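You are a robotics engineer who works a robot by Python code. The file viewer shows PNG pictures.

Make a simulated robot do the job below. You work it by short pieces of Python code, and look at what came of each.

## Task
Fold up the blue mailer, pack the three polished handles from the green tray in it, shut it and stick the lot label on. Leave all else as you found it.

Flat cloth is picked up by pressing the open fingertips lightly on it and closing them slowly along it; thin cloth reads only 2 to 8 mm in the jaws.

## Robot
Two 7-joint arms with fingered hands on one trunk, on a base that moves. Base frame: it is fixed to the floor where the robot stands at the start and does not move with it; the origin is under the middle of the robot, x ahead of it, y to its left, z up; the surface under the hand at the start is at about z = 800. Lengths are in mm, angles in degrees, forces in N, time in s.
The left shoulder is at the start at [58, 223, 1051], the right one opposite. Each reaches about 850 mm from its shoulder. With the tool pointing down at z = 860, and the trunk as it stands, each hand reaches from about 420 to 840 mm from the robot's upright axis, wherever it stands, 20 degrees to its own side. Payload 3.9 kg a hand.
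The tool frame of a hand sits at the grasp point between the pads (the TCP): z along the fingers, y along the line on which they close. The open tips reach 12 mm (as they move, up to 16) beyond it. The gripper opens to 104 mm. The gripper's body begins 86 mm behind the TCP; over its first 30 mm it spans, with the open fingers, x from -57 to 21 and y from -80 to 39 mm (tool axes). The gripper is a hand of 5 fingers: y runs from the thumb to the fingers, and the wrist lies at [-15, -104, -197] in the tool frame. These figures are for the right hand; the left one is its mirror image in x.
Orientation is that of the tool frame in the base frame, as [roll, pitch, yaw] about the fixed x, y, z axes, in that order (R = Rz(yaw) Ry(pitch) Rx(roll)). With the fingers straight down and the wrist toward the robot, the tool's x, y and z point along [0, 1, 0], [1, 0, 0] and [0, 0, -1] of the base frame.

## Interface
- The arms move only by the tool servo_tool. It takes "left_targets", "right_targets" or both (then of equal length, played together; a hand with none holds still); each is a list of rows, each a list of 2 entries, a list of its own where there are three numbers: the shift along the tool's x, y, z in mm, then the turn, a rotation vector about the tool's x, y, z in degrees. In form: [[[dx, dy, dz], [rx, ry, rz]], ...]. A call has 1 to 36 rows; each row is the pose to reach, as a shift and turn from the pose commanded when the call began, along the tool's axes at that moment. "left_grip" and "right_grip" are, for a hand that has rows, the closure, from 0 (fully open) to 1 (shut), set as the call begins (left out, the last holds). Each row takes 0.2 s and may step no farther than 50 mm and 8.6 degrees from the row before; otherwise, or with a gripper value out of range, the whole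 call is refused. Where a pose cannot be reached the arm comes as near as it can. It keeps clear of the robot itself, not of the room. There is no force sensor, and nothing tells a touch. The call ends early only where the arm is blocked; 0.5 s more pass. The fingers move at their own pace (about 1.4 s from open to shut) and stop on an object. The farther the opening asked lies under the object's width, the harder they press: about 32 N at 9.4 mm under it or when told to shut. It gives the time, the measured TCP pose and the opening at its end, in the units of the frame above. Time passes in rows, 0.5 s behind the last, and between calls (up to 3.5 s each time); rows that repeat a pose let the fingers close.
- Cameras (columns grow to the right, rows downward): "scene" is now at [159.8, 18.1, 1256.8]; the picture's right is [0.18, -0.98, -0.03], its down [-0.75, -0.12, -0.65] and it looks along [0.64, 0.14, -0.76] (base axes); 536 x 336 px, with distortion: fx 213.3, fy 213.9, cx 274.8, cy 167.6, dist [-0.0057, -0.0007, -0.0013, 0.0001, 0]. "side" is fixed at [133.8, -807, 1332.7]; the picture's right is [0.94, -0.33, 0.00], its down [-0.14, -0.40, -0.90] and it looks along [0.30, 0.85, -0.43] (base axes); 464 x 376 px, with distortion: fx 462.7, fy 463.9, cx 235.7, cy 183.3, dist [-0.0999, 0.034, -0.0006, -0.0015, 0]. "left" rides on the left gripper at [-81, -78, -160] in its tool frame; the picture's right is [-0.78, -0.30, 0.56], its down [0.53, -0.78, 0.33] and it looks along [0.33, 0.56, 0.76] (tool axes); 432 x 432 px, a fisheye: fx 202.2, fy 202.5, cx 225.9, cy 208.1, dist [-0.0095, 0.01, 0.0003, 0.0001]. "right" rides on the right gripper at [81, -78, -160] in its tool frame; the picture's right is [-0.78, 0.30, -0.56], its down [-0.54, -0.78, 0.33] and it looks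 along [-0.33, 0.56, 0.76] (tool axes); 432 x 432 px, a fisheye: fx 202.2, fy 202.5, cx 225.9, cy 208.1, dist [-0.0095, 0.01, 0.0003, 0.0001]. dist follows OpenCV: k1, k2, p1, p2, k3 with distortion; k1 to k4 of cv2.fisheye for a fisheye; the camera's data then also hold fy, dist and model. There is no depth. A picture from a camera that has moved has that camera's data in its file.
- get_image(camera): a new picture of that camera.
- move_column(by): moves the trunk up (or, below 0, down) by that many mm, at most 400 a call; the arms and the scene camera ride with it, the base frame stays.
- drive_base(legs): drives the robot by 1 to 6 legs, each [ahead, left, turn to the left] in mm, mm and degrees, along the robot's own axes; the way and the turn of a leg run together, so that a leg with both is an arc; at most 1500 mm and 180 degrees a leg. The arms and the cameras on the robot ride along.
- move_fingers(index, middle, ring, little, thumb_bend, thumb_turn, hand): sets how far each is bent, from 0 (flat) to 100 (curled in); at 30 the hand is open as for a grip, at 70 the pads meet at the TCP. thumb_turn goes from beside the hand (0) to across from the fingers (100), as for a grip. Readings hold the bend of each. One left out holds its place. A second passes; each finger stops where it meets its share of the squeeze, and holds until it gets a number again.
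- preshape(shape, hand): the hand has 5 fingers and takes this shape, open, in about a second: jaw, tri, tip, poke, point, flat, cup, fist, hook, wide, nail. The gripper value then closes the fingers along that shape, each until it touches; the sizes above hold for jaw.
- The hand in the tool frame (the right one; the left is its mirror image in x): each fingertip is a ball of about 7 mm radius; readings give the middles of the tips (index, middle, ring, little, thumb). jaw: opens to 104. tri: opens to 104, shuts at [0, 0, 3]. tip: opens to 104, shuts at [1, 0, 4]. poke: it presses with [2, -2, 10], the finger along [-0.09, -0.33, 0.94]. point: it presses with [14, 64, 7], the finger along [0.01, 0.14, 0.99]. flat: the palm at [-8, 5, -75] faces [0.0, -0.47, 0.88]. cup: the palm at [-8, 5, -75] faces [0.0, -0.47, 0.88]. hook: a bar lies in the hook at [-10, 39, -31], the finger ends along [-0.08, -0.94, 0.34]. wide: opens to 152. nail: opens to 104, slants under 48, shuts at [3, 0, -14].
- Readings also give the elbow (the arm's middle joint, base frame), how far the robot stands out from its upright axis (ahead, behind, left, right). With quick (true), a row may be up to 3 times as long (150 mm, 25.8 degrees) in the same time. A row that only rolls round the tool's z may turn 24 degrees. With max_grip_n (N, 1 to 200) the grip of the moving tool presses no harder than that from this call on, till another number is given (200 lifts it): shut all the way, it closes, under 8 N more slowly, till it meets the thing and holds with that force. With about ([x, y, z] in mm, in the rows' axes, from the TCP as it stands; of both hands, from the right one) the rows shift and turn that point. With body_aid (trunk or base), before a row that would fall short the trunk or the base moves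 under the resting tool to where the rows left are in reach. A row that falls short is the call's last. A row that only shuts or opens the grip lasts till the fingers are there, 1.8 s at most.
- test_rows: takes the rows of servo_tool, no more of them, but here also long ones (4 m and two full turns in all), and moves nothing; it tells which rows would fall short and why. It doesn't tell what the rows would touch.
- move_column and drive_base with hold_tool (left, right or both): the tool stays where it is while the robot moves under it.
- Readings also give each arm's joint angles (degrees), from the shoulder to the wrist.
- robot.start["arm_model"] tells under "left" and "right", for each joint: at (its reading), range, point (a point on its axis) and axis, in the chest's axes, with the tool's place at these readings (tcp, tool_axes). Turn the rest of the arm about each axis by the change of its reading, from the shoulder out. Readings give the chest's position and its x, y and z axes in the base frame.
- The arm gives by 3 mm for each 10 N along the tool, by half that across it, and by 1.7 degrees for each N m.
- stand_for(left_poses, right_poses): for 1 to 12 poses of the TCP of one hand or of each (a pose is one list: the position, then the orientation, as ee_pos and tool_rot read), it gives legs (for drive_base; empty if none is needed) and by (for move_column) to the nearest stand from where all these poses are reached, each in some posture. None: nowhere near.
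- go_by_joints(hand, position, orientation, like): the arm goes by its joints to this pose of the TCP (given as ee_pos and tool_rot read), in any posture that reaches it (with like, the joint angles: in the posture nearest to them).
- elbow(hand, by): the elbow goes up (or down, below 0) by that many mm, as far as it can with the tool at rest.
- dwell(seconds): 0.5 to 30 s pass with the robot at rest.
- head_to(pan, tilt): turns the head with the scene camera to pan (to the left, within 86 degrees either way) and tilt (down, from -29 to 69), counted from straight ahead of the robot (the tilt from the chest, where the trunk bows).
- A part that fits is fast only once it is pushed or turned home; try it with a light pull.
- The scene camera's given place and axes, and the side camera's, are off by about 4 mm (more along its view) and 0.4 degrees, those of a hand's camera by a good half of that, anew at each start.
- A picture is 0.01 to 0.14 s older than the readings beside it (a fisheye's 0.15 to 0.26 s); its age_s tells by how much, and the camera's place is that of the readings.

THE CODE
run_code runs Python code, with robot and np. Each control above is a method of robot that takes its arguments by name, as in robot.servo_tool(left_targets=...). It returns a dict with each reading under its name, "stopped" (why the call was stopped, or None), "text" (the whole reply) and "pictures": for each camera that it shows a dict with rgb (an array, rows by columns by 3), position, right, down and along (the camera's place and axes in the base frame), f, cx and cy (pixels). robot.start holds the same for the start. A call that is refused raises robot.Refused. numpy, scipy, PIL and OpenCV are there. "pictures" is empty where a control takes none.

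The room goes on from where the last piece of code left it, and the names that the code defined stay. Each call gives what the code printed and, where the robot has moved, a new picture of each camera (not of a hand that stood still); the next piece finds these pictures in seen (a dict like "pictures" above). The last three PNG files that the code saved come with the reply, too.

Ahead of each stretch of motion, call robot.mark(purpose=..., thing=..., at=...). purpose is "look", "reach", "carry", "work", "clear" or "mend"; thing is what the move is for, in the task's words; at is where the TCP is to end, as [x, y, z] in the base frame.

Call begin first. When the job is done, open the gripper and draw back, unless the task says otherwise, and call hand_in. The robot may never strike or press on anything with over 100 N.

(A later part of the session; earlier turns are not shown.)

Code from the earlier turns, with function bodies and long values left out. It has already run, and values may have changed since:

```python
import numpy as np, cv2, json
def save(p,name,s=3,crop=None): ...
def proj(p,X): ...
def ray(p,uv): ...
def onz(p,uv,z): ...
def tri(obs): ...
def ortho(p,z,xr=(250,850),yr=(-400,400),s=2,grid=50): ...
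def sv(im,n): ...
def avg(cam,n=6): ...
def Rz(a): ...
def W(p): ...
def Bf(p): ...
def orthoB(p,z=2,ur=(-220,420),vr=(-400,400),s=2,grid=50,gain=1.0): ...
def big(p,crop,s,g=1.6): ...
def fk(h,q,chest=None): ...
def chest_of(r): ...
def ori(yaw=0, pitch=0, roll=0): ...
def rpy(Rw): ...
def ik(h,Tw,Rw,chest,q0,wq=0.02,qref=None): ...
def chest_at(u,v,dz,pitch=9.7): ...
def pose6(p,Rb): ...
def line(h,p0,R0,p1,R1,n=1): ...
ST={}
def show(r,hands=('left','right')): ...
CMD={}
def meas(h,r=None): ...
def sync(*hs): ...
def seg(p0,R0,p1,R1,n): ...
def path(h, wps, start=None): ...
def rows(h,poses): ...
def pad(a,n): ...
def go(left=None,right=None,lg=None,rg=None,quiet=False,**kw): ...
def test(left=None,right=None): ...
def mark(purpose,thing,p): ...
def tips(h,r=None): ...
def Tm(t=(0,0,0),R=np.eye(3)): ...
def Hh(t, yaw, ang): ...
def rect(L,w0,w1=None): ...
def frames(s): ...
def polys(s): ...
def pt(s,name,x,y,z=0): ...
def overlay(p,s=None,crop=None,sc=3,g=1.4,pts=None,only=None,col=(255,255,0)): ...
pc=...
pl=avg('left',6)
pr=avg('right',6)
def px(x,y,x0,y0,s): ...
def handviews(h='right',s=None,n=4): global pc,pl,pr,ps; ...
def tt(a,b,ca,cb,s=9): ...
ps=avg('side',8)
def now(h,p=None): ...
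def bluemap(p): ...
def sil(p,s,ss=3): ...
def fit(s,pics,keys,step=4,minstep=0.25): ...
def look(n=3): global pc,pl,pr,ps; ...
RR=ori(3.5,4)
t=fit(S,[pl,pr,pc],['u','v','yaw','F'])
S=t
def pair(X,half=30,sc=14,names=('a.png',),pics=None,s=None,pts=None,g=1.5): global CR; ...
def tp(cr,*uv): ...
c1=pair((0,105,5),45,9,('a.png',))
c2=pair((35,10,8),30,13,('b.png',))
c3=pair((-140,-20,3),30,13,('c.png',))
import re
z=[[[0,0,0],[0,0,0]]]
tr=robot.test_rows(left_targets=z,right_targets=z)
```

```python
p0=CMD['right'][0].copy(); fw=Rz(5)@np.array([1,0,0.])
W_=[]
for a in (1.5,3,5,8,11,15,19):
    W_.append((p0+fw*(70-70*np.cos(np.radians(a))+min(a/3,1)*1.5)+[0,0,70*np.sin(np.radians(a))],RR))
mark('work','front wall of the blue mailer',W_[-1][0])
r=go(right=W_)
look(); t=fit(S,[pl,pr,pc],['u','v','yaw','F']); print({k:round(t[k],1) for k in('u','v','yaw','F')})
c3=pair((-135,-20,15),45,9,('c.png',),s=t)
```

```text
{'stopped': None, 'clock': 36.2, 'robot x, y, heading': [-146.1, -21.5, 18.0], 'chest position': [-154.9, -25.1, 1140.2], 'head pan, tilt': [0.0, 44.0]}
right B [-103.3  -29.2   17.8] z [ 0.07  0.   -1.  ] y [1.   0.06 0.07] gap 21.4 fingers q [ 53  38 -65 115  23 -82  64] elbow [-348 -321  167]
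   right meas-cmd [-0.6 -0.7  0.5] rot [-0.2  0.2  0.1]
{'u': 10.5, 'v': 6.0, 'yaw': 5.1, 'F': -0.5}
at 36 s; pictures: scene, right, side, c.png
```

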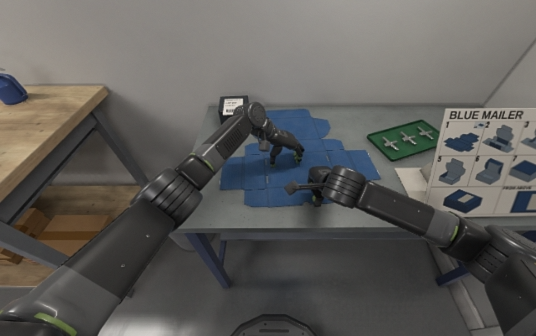

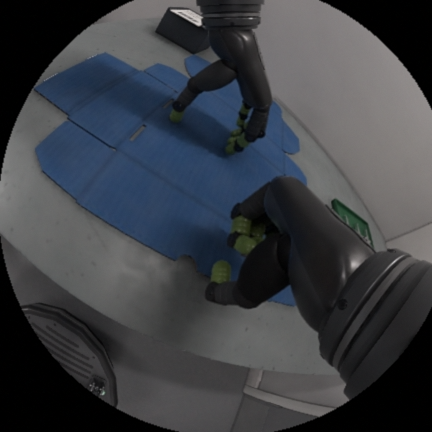

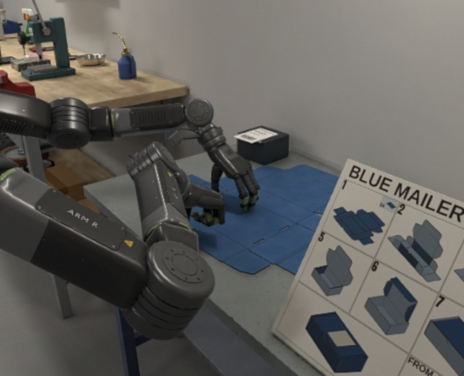

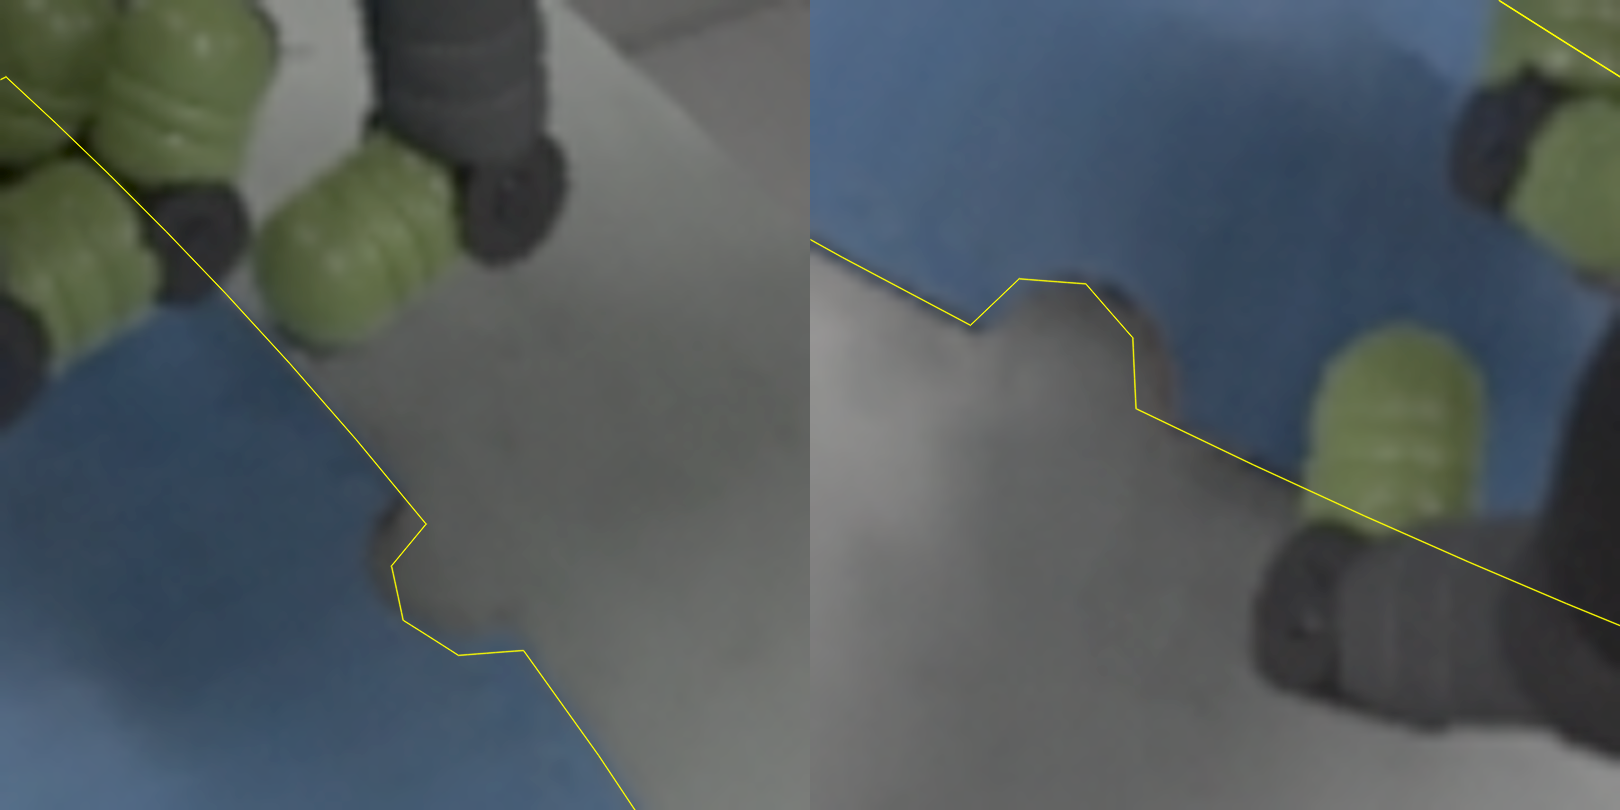

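```python
S.update(u=10.5,v=6,yaw=5.1,F=0)
mark('mend','bottom panel of the blue mailer',(10,110,25))
RL=ori(-80,0)
L=path('left',[((28,62,30),None,15),((5,115,35),RL,25)])
Rr=path('right',[((-150,-20,75),ori(3,25),25)])
r=go(L,Rr)
r=robot.preshape(shape='flat',hand='left'); show(r,('left',)); print(r['left_fingertips'],r['left_bend']); print(np.round(tips('left'),1))
```

```text
{'stopped': None, 'clock': 37.7, 'robot x, y, heading': [-146.2, -21.6, 18.0], 'chest position': [-154.8, -24.2, 1140.3], 'head pan, tilt': [0.0, 44.0]}
left B [  4.8 114.1  38.4] z [ 0.01  0.   -1.  ] y [ 0.18 -0.98 -0.  ] gap 73.6 jaw q [ 65  10 -46  55  73 -77 -52] elbow [-271  355  193]
right B [-151.9  -20.7   75.2] z [ 0.42  0.02 -0.91] y [0.91 0.04 0.42] gap 21.4 fingers q [ 47  41 -71 135  -5 -89  74] elbow [-374 -336  152]
   left meas-cmd [-0.2 -0.9  3.4] rot [ 0.1 -0.3  0.2]
   right meas-cmd [-1.9 -0.7  0.2] rot [ 0.2  0.3 -0.3]
{'stopped': None, 'clock': 38.6, 'robot x, y, heading': [-146.2, -21.6, 18.0], 'chest position': [-154.9, -24.5, 1140.3], 'head pan, tilt': [0.0, 44.0]}
left B [  4.8 113.7  38.6] z [ 0.  0. -1.] y [ 0.18 -0.98 -0.  ] gap 96.1 flat q [ 66  10 -46  55  73 -77 -52] elbow [-271  353  197]
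[[-11.4, 94.9, -22.1], [11.6, 101.1, -13.7], [32.1, 91.0, -18.2], [53.9, 73.2, -33.1], [-47.0, 52.2, -45.4]] [3.0, 4.0, 6.0, 3.0, 33.0, 10.0]
[[ 10.3  18.2  60.5]
 [ 34.1  16.2  52.2]
 [ 52.4  29.8  56.8]
 [ 70.7  51.1  71.8]
 [-32.4  53.9  83.7]]
at 39 s; pictures: scene, right, left, side
```

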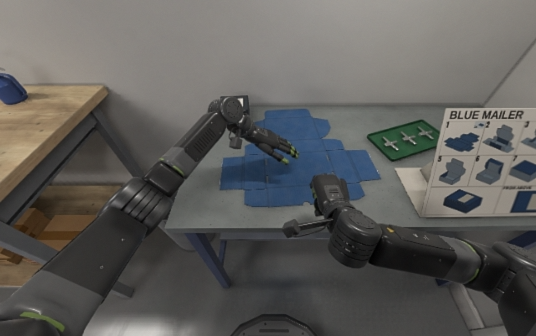

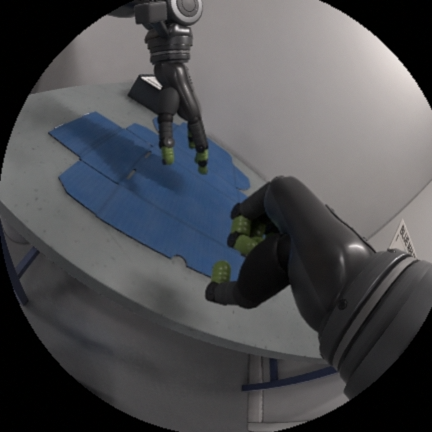

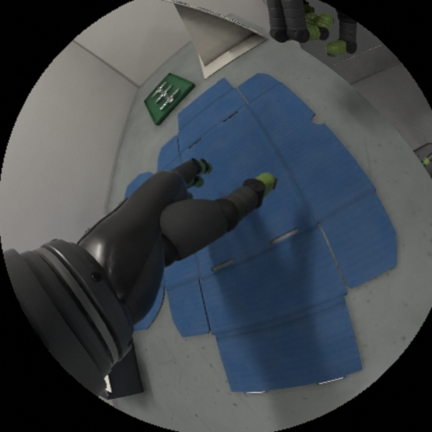

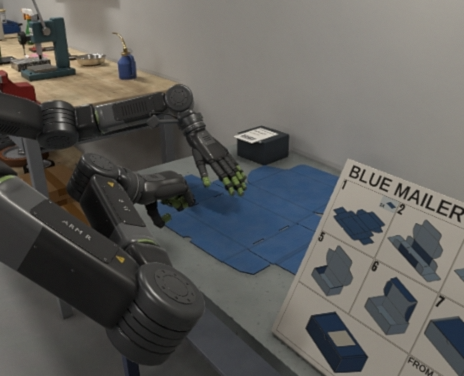

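```python
r=robot.move_fingers(index=11,ring=11,hand='left'); print(r['left_fingertips'],r['left_bend']); ST.update({k:v for k,v in r.items() if k not in('pictures','text')})
r=robot.preshape(shape='jaw',hand='right'); ST.update({k:v for k,v in r.items() if k not in('pictures','text')})
print(r['left_fingertips'])
def cmdsync(*hs):
    # true commanded position from test_rows (whole millimetres, five tips averaged)
    z=[[[0,0,0],[0,0,0]]]
    for h in hs:
        tr=robot.test_rows(**{h+'_targets':z}); a=Bf(np.array([v for k,v in tr.items() if k.startswith(h+' fingertips')][0]))
        p,Rm=CMD[h]; d=(a-(np.array(ST[h+'_fingertips'])@Rm.T+p)).mean(0); CMD[h]=(p+d,Rm); print(h,'cmd corrected by',d.round(1))
cmdsync('left','right')
```

```text
[[-10.3, 84.0, -12.3], [11.1, 105.6, -19.4], [30.3, 84.8, -12.5], [53.9, 73.2, -33.1], [-39.8, 55.6, -46.3]] [12.0, 0.0, 11.0, 4.0, 33.0, 5.0]
[[-10.3, 84.0, -12.3], [11.1, 105.6, -19.4], [30.3, 84.8, -12.5], [53.9, 73.2, -33.1], [-39.8, 55.6, -46.3]]
left cmd corrected by [-1.1 -1.   2.7]
right cmd corrected by [ 1.1 -1.1  1.9]
at 41 s; pictures: scene, right, left, side
```

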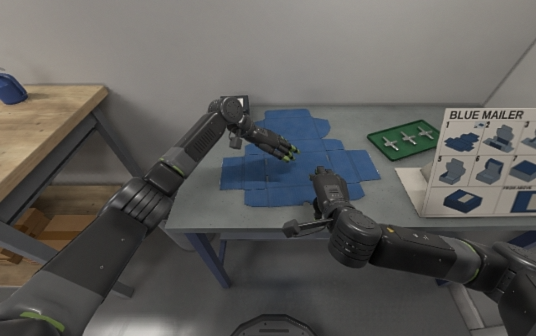

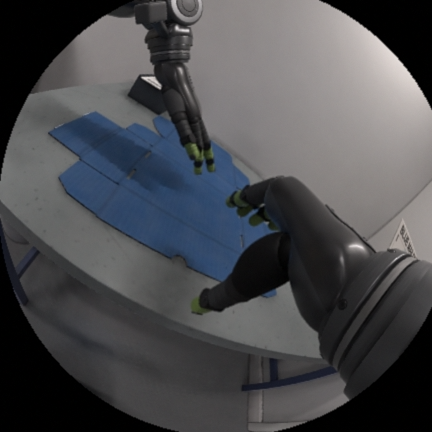

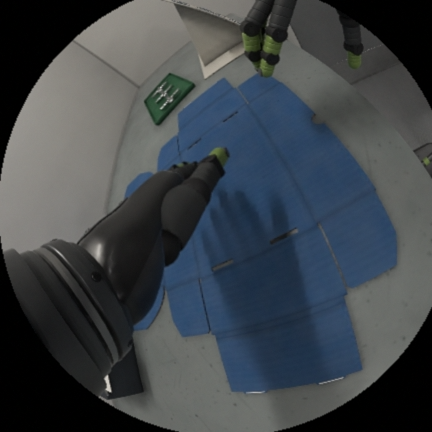

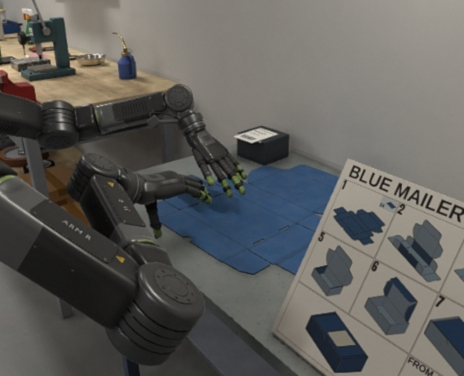

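```python
def boxp(p,s=None):
    s=s or S; return Rz(s['yaw'])@np.array(p,float)+[s['u'],s['v'],0]
def at(ptool,pw,Rm): return np.array(pw,float)-Rm@np.array(ptool,float)
PADL=np.array([10.4,91.5,-14.7])
RL=ori(-86+S['yaw'],-18)
c0=boxp((42,25,0))
L=path('left',[(at(PADL,c0+[0,0,22],RL),RL,25),(at(PADL,c0+[0,0,2],RL),RL,6)])
S1=dict(S,u=-98,v=85,yaw=0); RL1=ori(-86,-18); c1_=boxp((42,25,0),S1)
L2=path('left',[(at(PADL,c0+[-5,4,2],RL),RL,3),(at(PADL,c1_+[0,0,2],RL1),RL1,14)],start=L[-1])
THR=np.array([0,-60,2.])
RR=ori(0,45)
Rr=path('right',[(at(THR,(-262,35,40),RR),RR,20)])
test(L+L2,Rr)
mark('work','blue mailer',L2[-1][0])
r=go(L+L2,Rr); print(np.round(tips('left'),1))
look(); S=fit(S1,[pl,pr,pc],['u','v','yaw'],step=8); print({k:round(S[k],1) for k in('u','v','yaw')})
sv(overlay(pr,S,None,3),'b.png')
```

```text
every row is in reach
left fingertips at the last pose, as now bent (base frame): [[333.0, 164.0, 801.0], [361.0, 150.0, 801.0], [370.0, 178.0, 802.0], [391.0, 191.0, 825.0], [298.0, 168.0, 842.0]]
right fingertips at the last pose, as now bent (base frame): [[255.0, 61.0, 918.0], [264.0, 46.0, 921.0], [266.0, 29.0, 924.0], [256.0, 10.0, 936.0], [179.0, 30.0, 839.0]]
{'stopped': None, 'clock': 47.0, 'robot x, y, heading': [-146.2, -21.6, 18.0], 'chest position': [-155.8, -23.3, 1138.0], 'head pan, tilt': [0.0, 44.0]}
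left B [-70.3 199.9  19.1] z [-0.02  0.29 -0.96] y [ 0.07 -0.96 -0.29] gap 41.5 fingers q [ 65  26 -60  78  74 -84 -42] elbow [-293  438  201]
right B [-221.4   35.1   82.8] z [ 0.7  -0.   -0.71] y [0.71 0.   0.7 ] gap 97.7 jaw q [  35   28  -88  136  -51 -101   75] elbow [-402 -274   81]
   left meas-cmd [ 2.4 -0.7  2.8] rot [-1.3 -0.3  0.3]
   right meas-cmd [-0.4  0.1 -1. ] rot [-0.1  0.5 -0. ]
[[ -69.7  106.1   10.4]
 [ -49.7   91.4    8.9]
 [ -32.5  114.8    7.6]
 [ -10.7  124.6   30. ]
 [-105.1  130.6   47.3]]
{'u': -41.0, 'v': 36.2, 'yaw': 7.0}
at 48 s; pictures: scene, right, left, side, b.png
```

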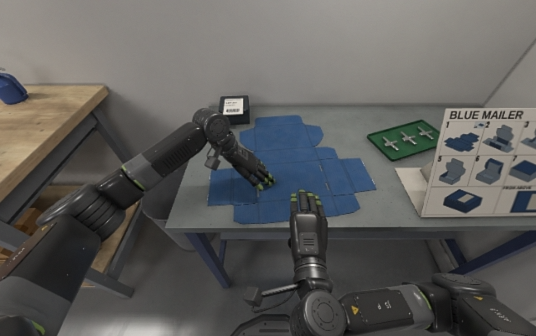

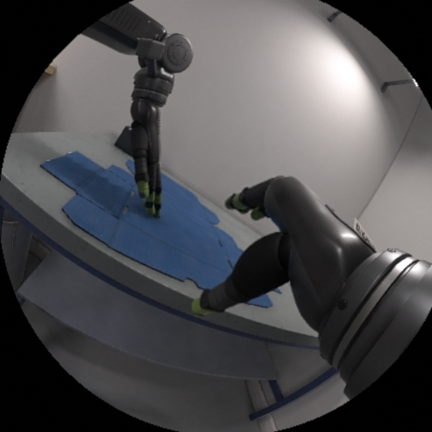

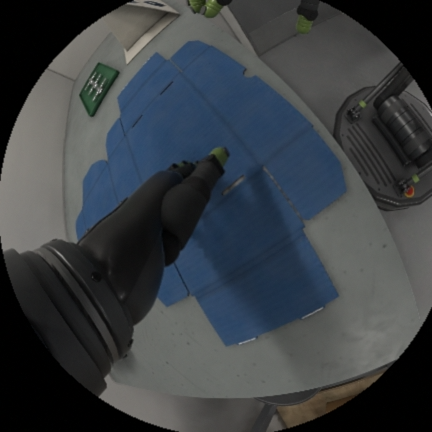

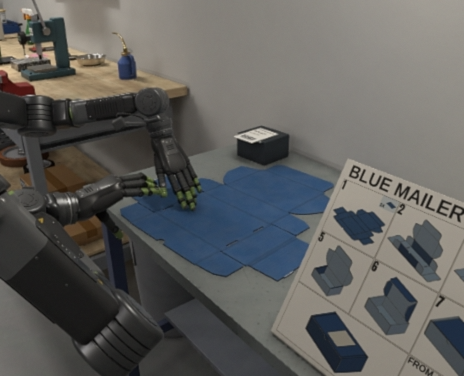

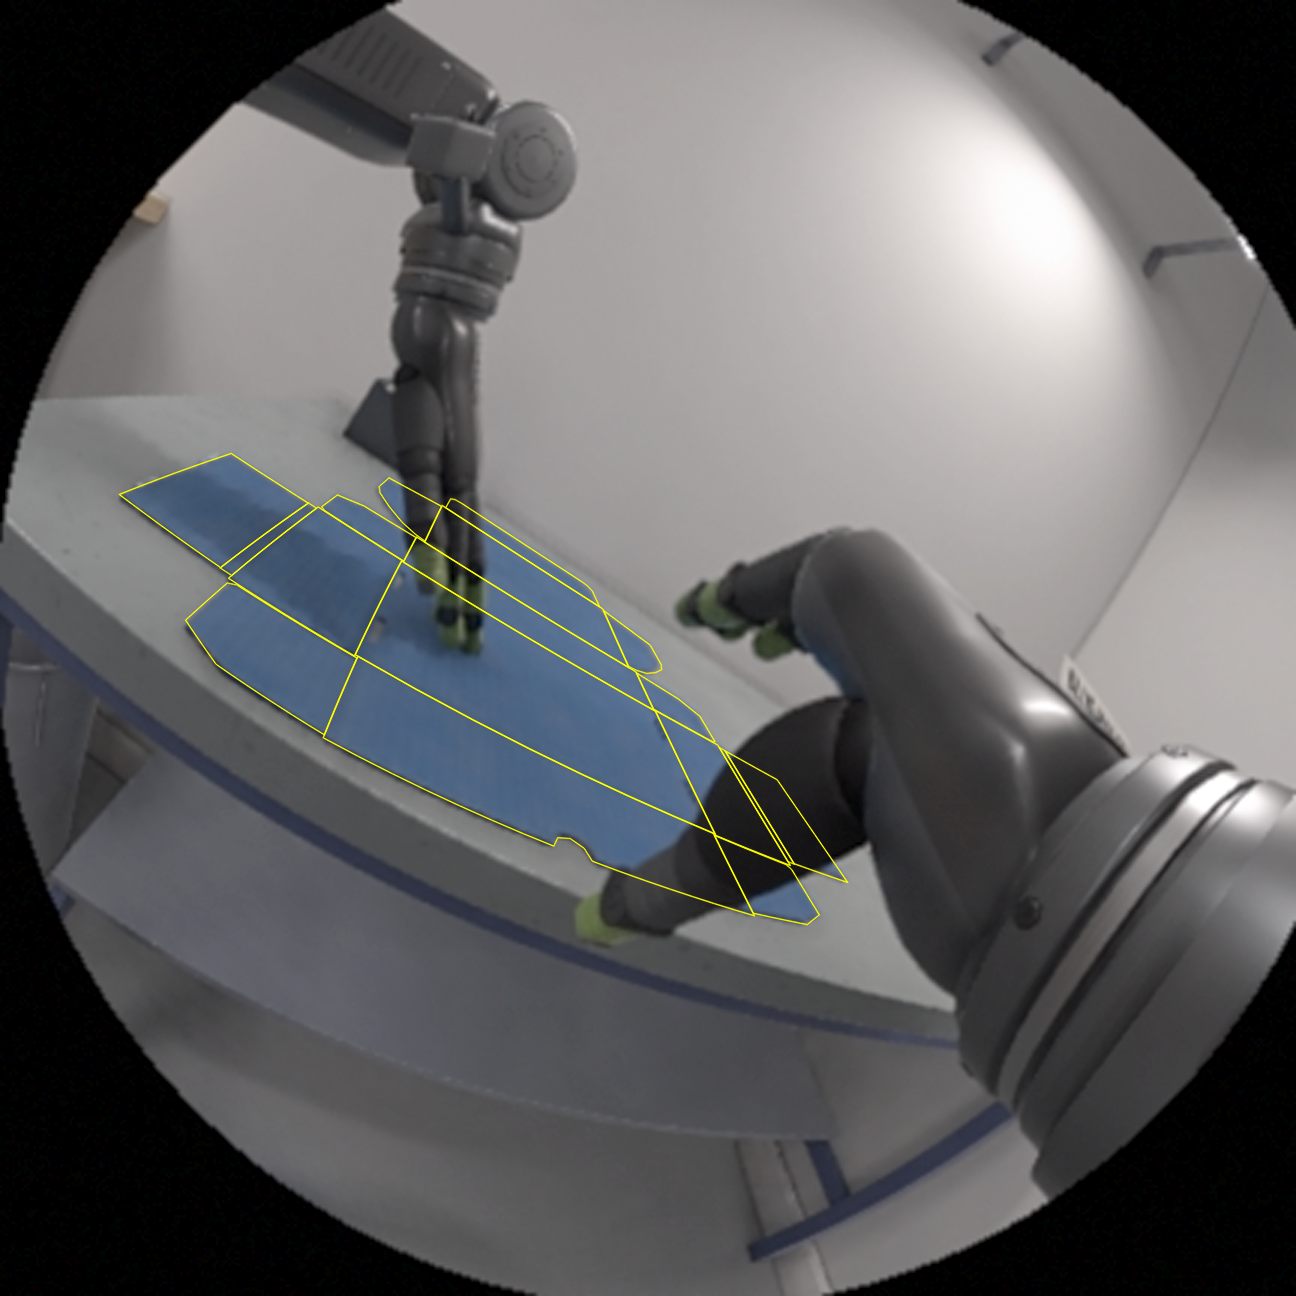

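```python
pcur=CMD['left'][0]
RL=ori(-86+S['yaw'],-18); c0=boxp((48,-10,0))
S1=dict(S,u=-98,v=75,yaw=0); RL1=ori(-86,-18); c1_=boxp((48,-10,0),S1)
L=path('left',[(pcur+[0,0,18],None,12),(at(PADL,c0+[0,0,20],RL),RL,35),(at(PADL,c0+[0,0,-6],RL),RL,8),(at(PADL,c1_+[0,0,-6],RL1),RL1,7)])
mark('work','blue mailer',L[-1][0])
r=go(L); print(np.round(tips('left'),1),r['left_bend'])
look(); S=fit(S1,[pl,pr,pc],['u','v','yaw'],step=8); print({k:round(S[k],1) for k in('u','v','yaw')})
sv(overlay(pr,S,None,3),'b.png')
```

```text
{'stopped': None, 'clock': 52.1, 'robot x, y, heading': [-146.2, -21.5, 18.0], 'chest position': [-155.6, -23.9, 1140.9], 'head pan, tilt': [0.0, 44.0]}
left B [-62.3 152.1  17.5] z [ 0.01  0.26 -0.96] y [ 0.08 -0.96 -0.26] gap 43.2 fingers q [ 66  20 -61  75  72 -81 -40] elbow [-280  402  199]
   left meas-cmd [ 4.4 -3.5  9.2] rot [-2.7 -1.8  0.5]
[[-57.7  55.9  14.5]
 [-42.7  44.    9.7]
 [-21.1  69.3   8.3]
 [ -2.8  77.2  31.7]
 [-97.7  83.3  46.5]] [1.0, 0.0, 11.0, 4.0, 32.0, 1.0]
{'u': -69.8, 'v': 52.8, 'yaw': 7.0}
at 53 s; pictures: scene, left, side, b.png
```

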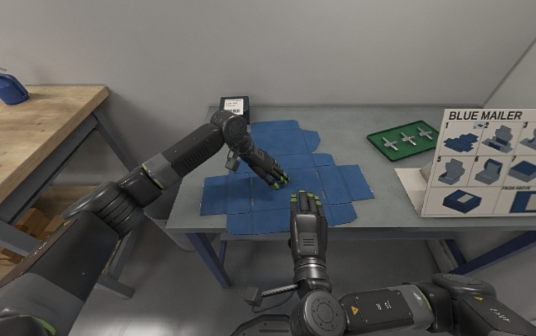

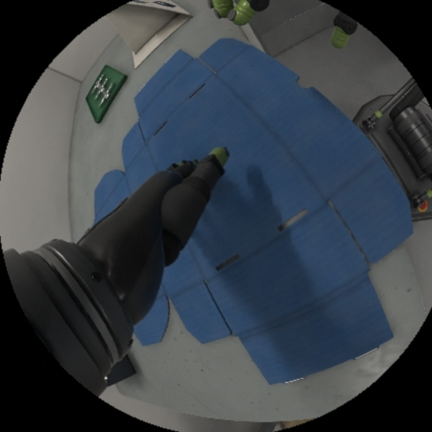

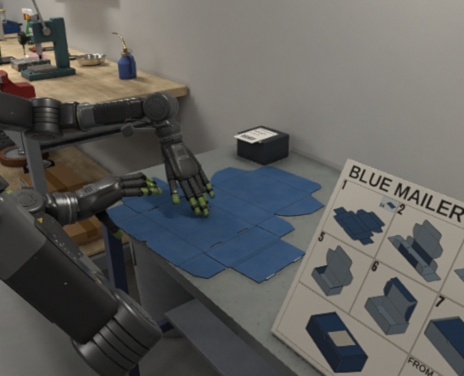

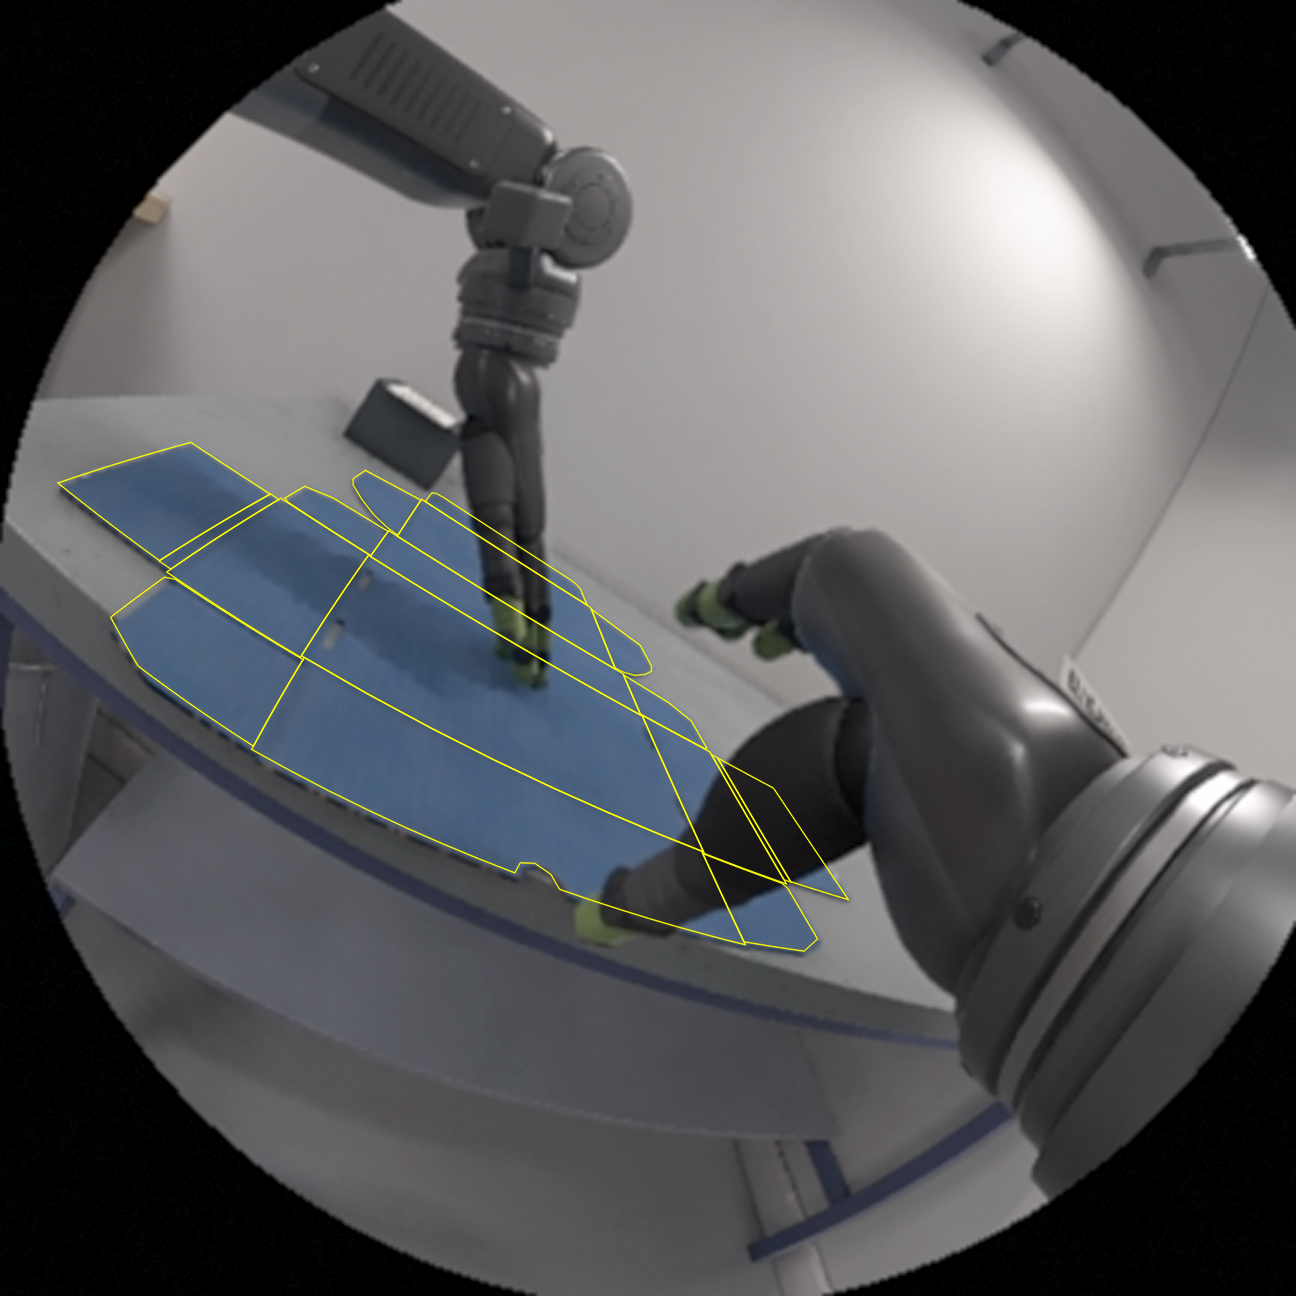

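```python
pcur=CMD['left'][0]
RL=ori(-86+5,-18); c0=boxp((76,5,0))
L=path('left',[(pcur+[0,0,26],None,14),(at(PADL,c0+[0,0,20],RL),RL,30),(at(PADL,c0+[0,0,2],RL),RL,8),(at(PADL,c0+[-60,20,2],RL),RL,12)])
mark('work','blue mailer',L[-1][0])
r=go(L); print(np.round(tips('left'),1),r['left_bend'])
look(); S=fit(dict(S,u=-100,v=63),[pl,pr,pc],['u','v','yaw'],step=8); print({k:round(S[k],1) for k in('u','v','yaw')})
def inbox(p,s=None):
    s=s or S; return (np.array(p,float)-[s['u'],s['v'],0])@Rz(s['yaw'])
print(np.round(inbox(tips('left'))))
sv(overlay(pr,S,None,3),'b.png')
```

```text
{'stopped': None, 'clock': 56.1, 'robot x, y, heading': [-146.2, -21.6, 18.0], 'chest position': [-155.3, -23.9, 1140.7], 'head pan, tilt': [0.0, 44.0]}
left B [-77.1 175.4  19. ] z [-0.03  0.28 -0.96] y [ 0.16 -0.95 -0.29] gap 43.2 fingers q [ 65  24 -61  81  71 -83 -34] elbow [-292  429  199]
   left meas-cmd [ 2.5 -0.4  2.7] rot [-1.3 -0.9  0.3]
[[ -64.4   80.1   13.7]
 [ -48.4   70.8    7.6]
 [ -30.1   95.5    7.6]
 [ -11.1  105.5   30.5]
 [-105.9  103.3   47. ]] [1.0, 0.0, 10.0, 4.0, 32.0, 1.0]
{'u': -85.0, 'v': 58.0, 'yaw': 7.5}
[[ 23.  19.  14.]
 [ 38.   8.   8.]
 [ 59.  30.   8.]
 [ 79.  37.  30.]
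 [-15.  48.  47.]]
at 57 s; pictures: scene, left, side, b.png
```

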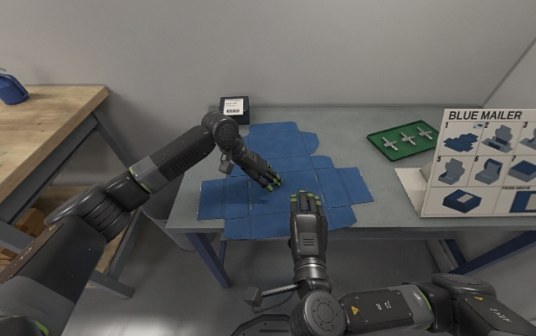

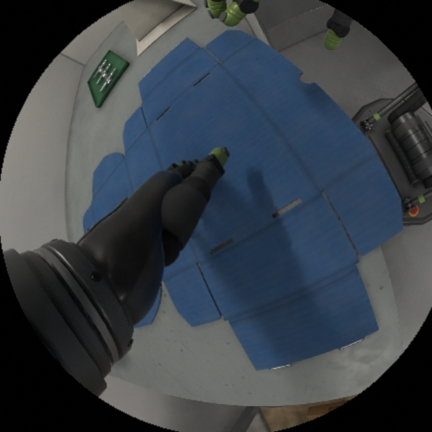

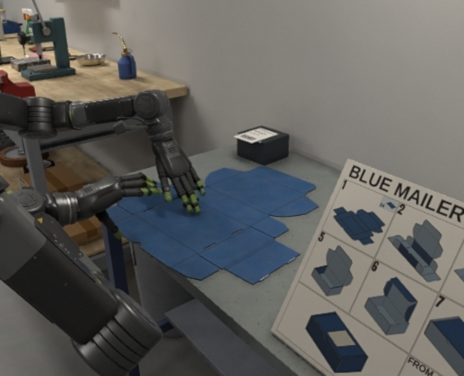

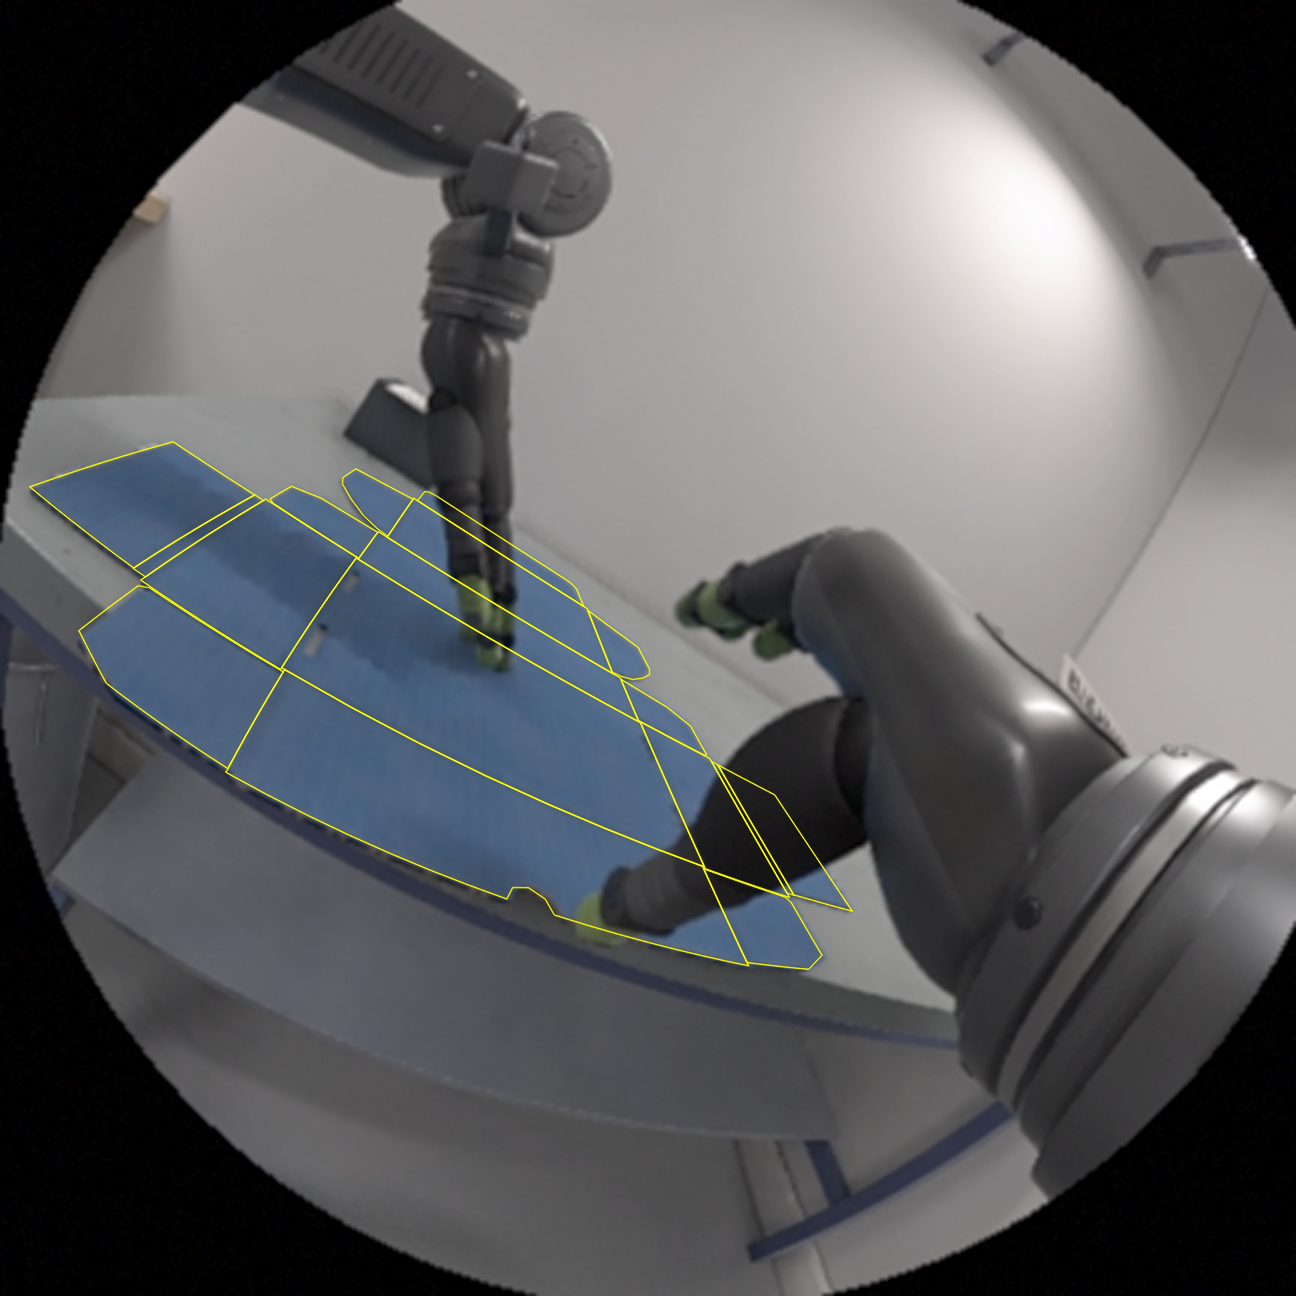

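```python
RR=ori(S['yaw'],40)
def fw(th,rho=56,d=8.5,v=-32):
    t=np.radians(th); return boxp((-76-rho*np.cos(t)-d*np.sin(t),v,1+rho*np.sin(t)-d*np.cos(t)))
T_=lambda p:at(THR,p,RR)
Rr=path('right',[(T_(boxp((-168,-32,-15))),RR,22),(T_(boxp((-143,-32,-25))),RR,12),(T_(boxp((-141,-32,-18))),RR,8),(T_(boxp((-140,-32,10))),RR,7)]+[(T_(fw(a)),RR,12) for a in(28,38,48,58)])
test(None,Rr)
mark('work','front wall of the blue mailer',Rr[-1][0])
r=go(None,Rr)
look(); S=fit(dict(S,F=58),[pl,pr,pc,ps],['F','u','v','yaw']); print({k:round(S[k],1) for k in('u','v','yaw','F')})
sv(overlay(pr,S,None,3),'b.png'); sv(overlay(pl,S,None,3),'a.png')
```

```text
every row is in reach
right fingertips at the last pose, as now bent (base frame): [[330.0, 72.0, 914.0], [340.0, 58.0, 917.0], [345.0, 41.0, 921.0], [339.0, 22.0, 934.0], [253.0, 29.0, 843.0]]
{'stopped': None, 'clock': 63.2, 'robot x, y, heading': [-146.1, -21.5, 18.0], 'chest position': [-155.1, -23.2, 1140.0], 'head pan, tilt': [0.0, 44.0]}
right B [-149.8   18.9   82. ] z [ 0.63  0.08 -0.77] y [0.76 0.1  0.64] gap 100.8 jaw q [ 45  38 -80 133 -28 -83  79] elbow [-378 -323  136]
   right meas-cmd [-1.4  1.5 -2.1] rot [-0.   0.3 -0.1]
{'u': -76.0, 'v': 60.2, 'yaw': 6.8, 'F': 1.2}
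at 63 s; pictures: scene, right, side, b.png, a.png
```

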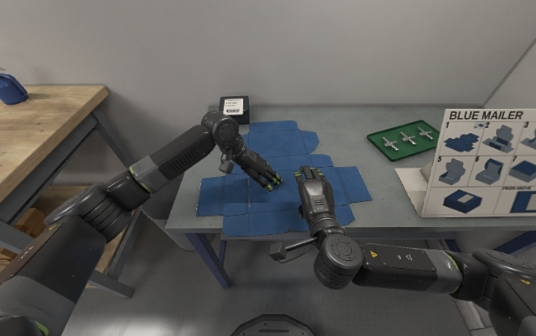

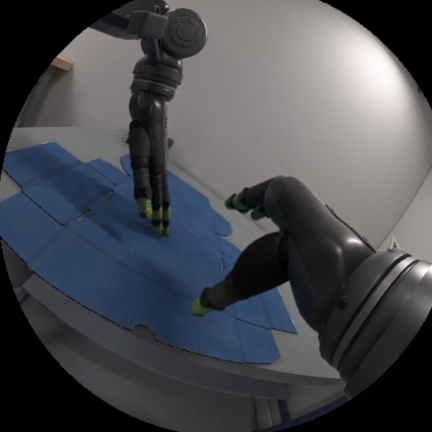

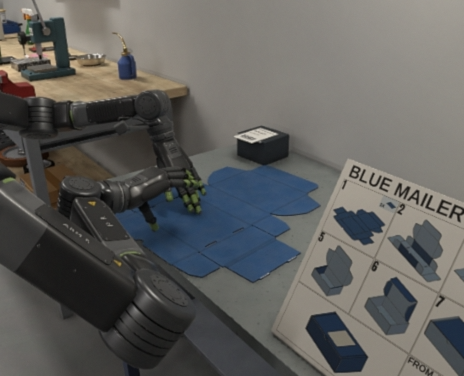

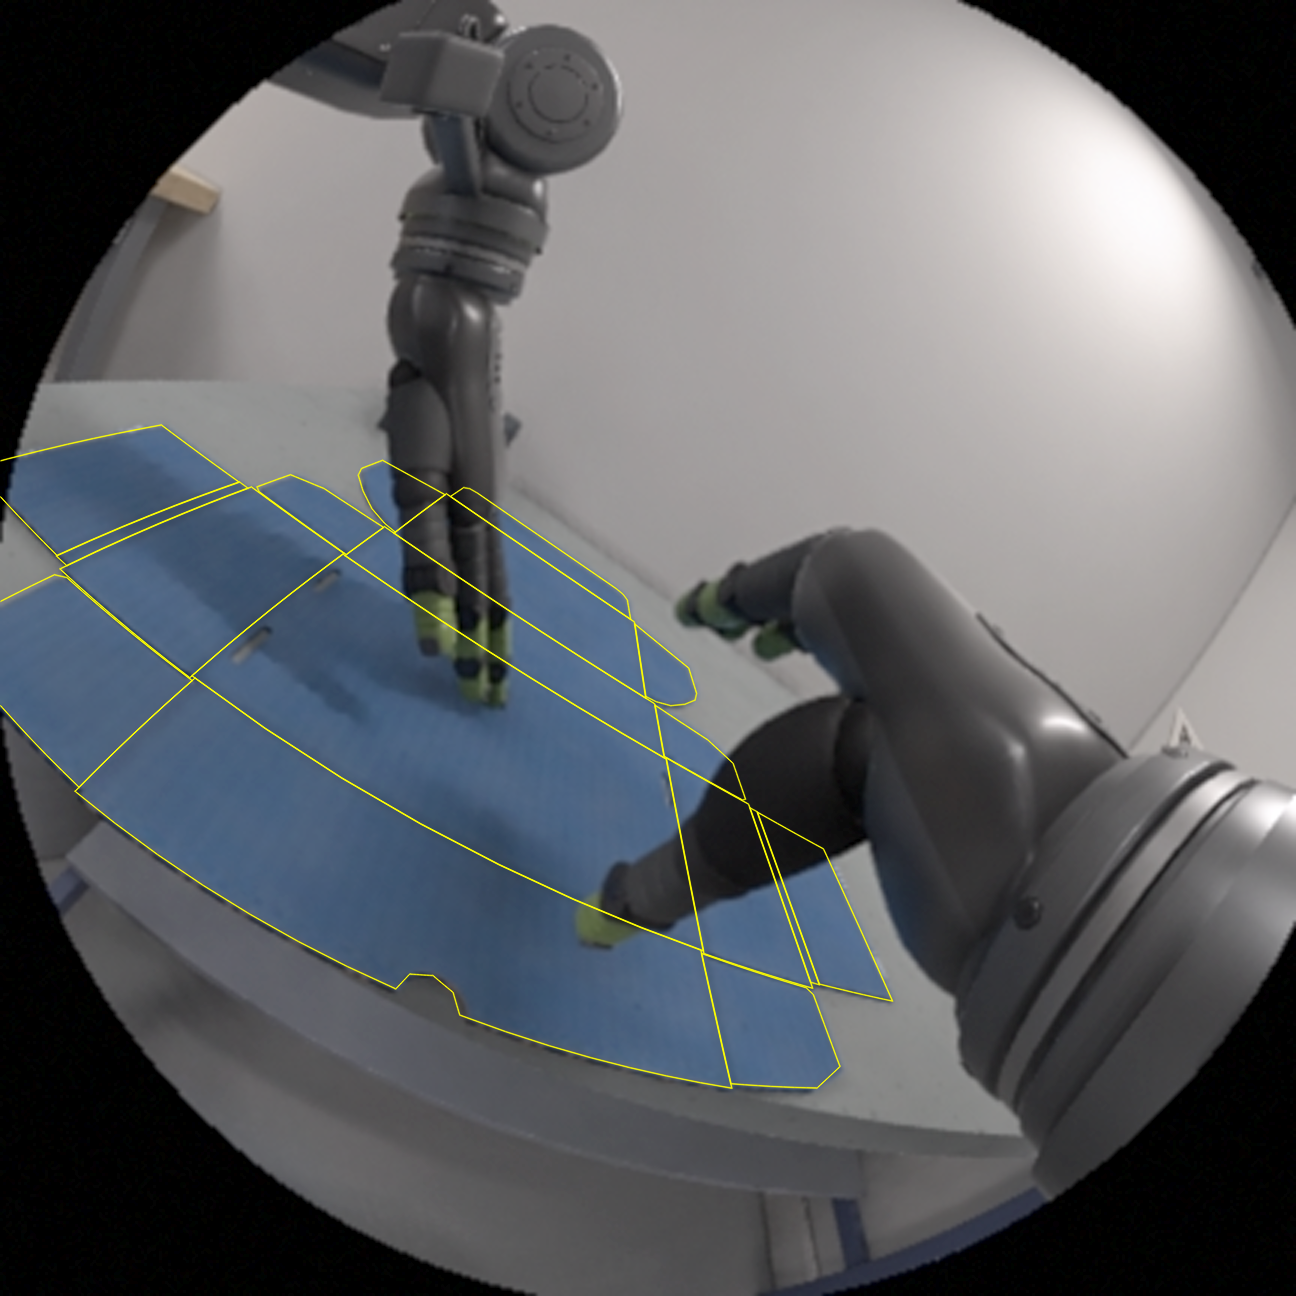

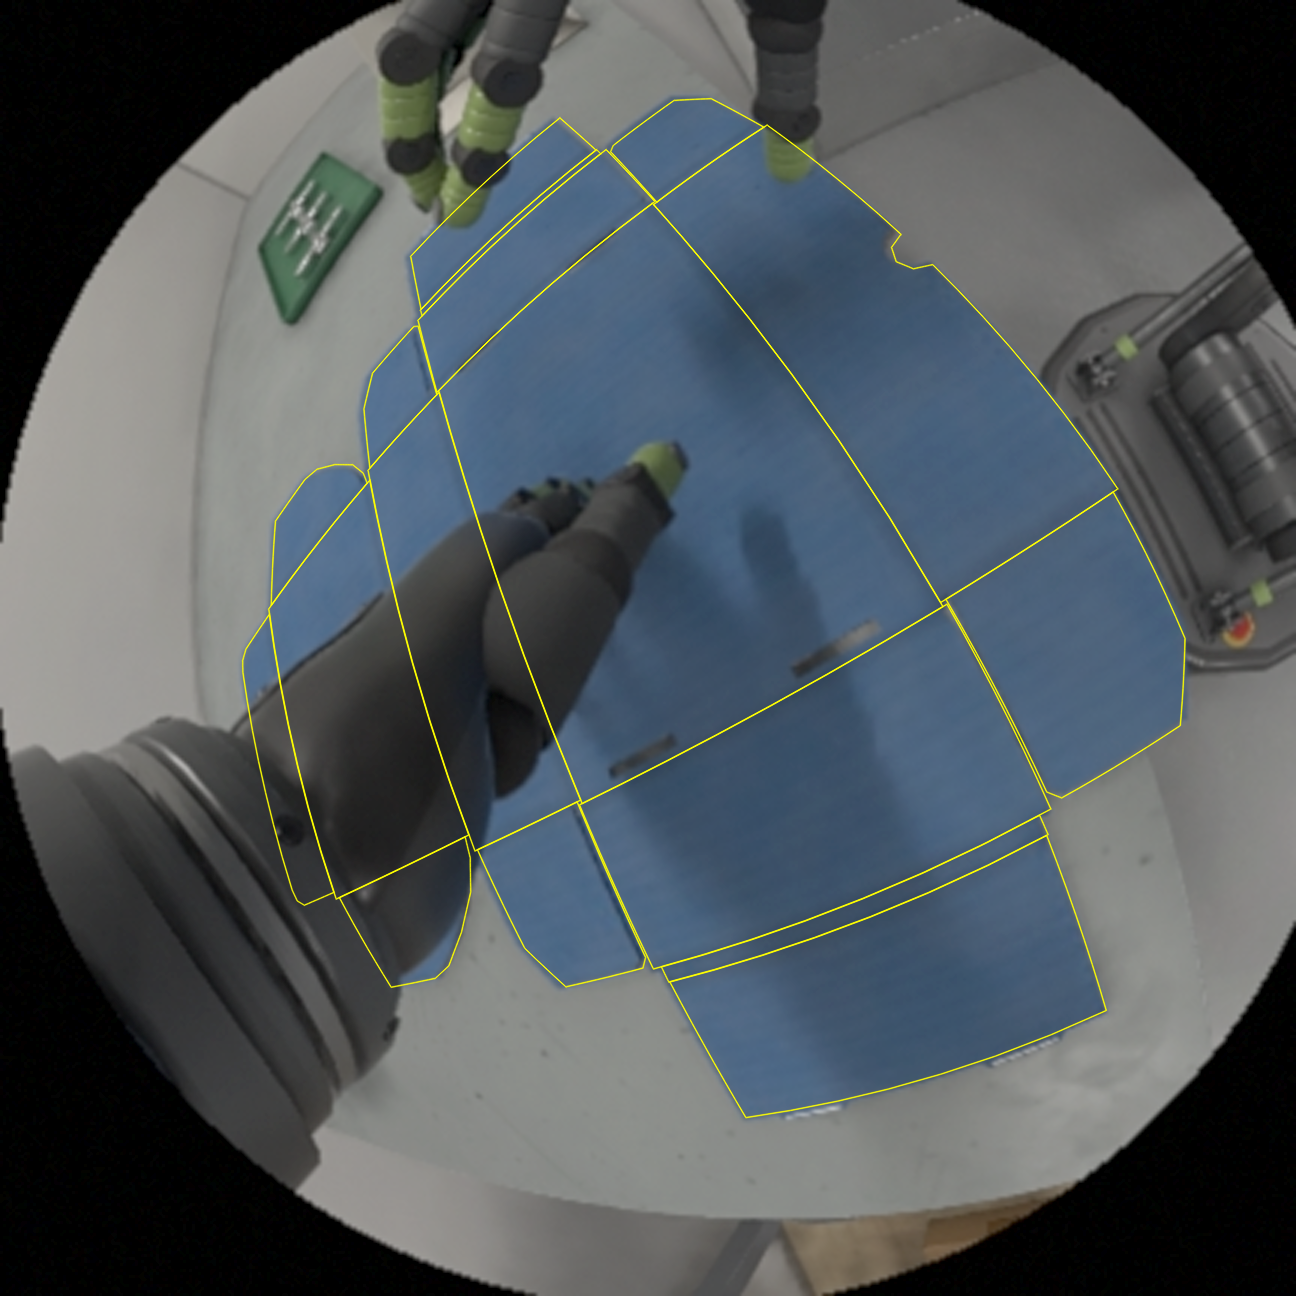

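```python
S['F']=0
THN=np.array([0.5,-27.8,-13.])
RR=ori(S['yaw'],25); T_=lambda p:at(THN,p,RR)
mark('mend','front wall of the blue mailer',T_(boxp((-138,75,-12))))
r=robot.preshape(shape='nail',hand='right')
Rr=path('right',[(T_(boxp((-172,50,30))),RR,25),(T_(boxp((-168,75,-13))),RR,18),(T_(boxp((-137,75,-13))),RR,10)])
L=path('left',[(CMD['left'][0]+[0,0,-3],None,2)])
test(None,Rr)
r=go(L,Rr,rg=0.68)
look(); print(inbox(now('right',pr)[0]+now('right',pr)[1]@THN))
sv(overlay(pr,S,None,3),'b.png'); sv(overlay(pl,S,None,3),'a.png')
```

```text
every row is in reach
right fingertips at the last pose, as now bent (base frame): [[267.0, 155.0, 804.0], [204.0, 117.0, 826.0], [205.0, 99.0, 830.0], [206.0, 88.0, 835.0], [172.0, 112.0, 758.0]]
{'stopped': None, 'clock': 67.2, 'robot x, y, heading': [-146.2, -21.6, 18.0], 'chest position': [-157.3, -23.6, 1139.2], 'head pan, tilt': [0.0, 44.0]}
left B [-80.  175.3  18.2] z [-0.03  0.28 -0.96] y [ 0.15 -0.95 -0.28] gap 43.2 fingers q [ 64  24 -61  81  72 -82 -34] elbow [-290  428  194]
right B [-193.3  124.4  -12.6] z [ 0.42  0.05 -0.9 ] y [0.9  0.1  0.43] gap 34.4 nail q [ 40  17 -85 117 -24 -92  78] elbow [-365 -215   81]
   left meas-cmd [-0.5 -0.5  4.9] rot [-1.7 -0.9  0.1]
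   right meas-cmd [-2.9  2.8  0.4] rot [-0.1 -0.3 -0.3]
[-139.11413169   78.07127049  -11.78463888]
at 67 s; pictures: scene, right, side, b.png, a.png
```

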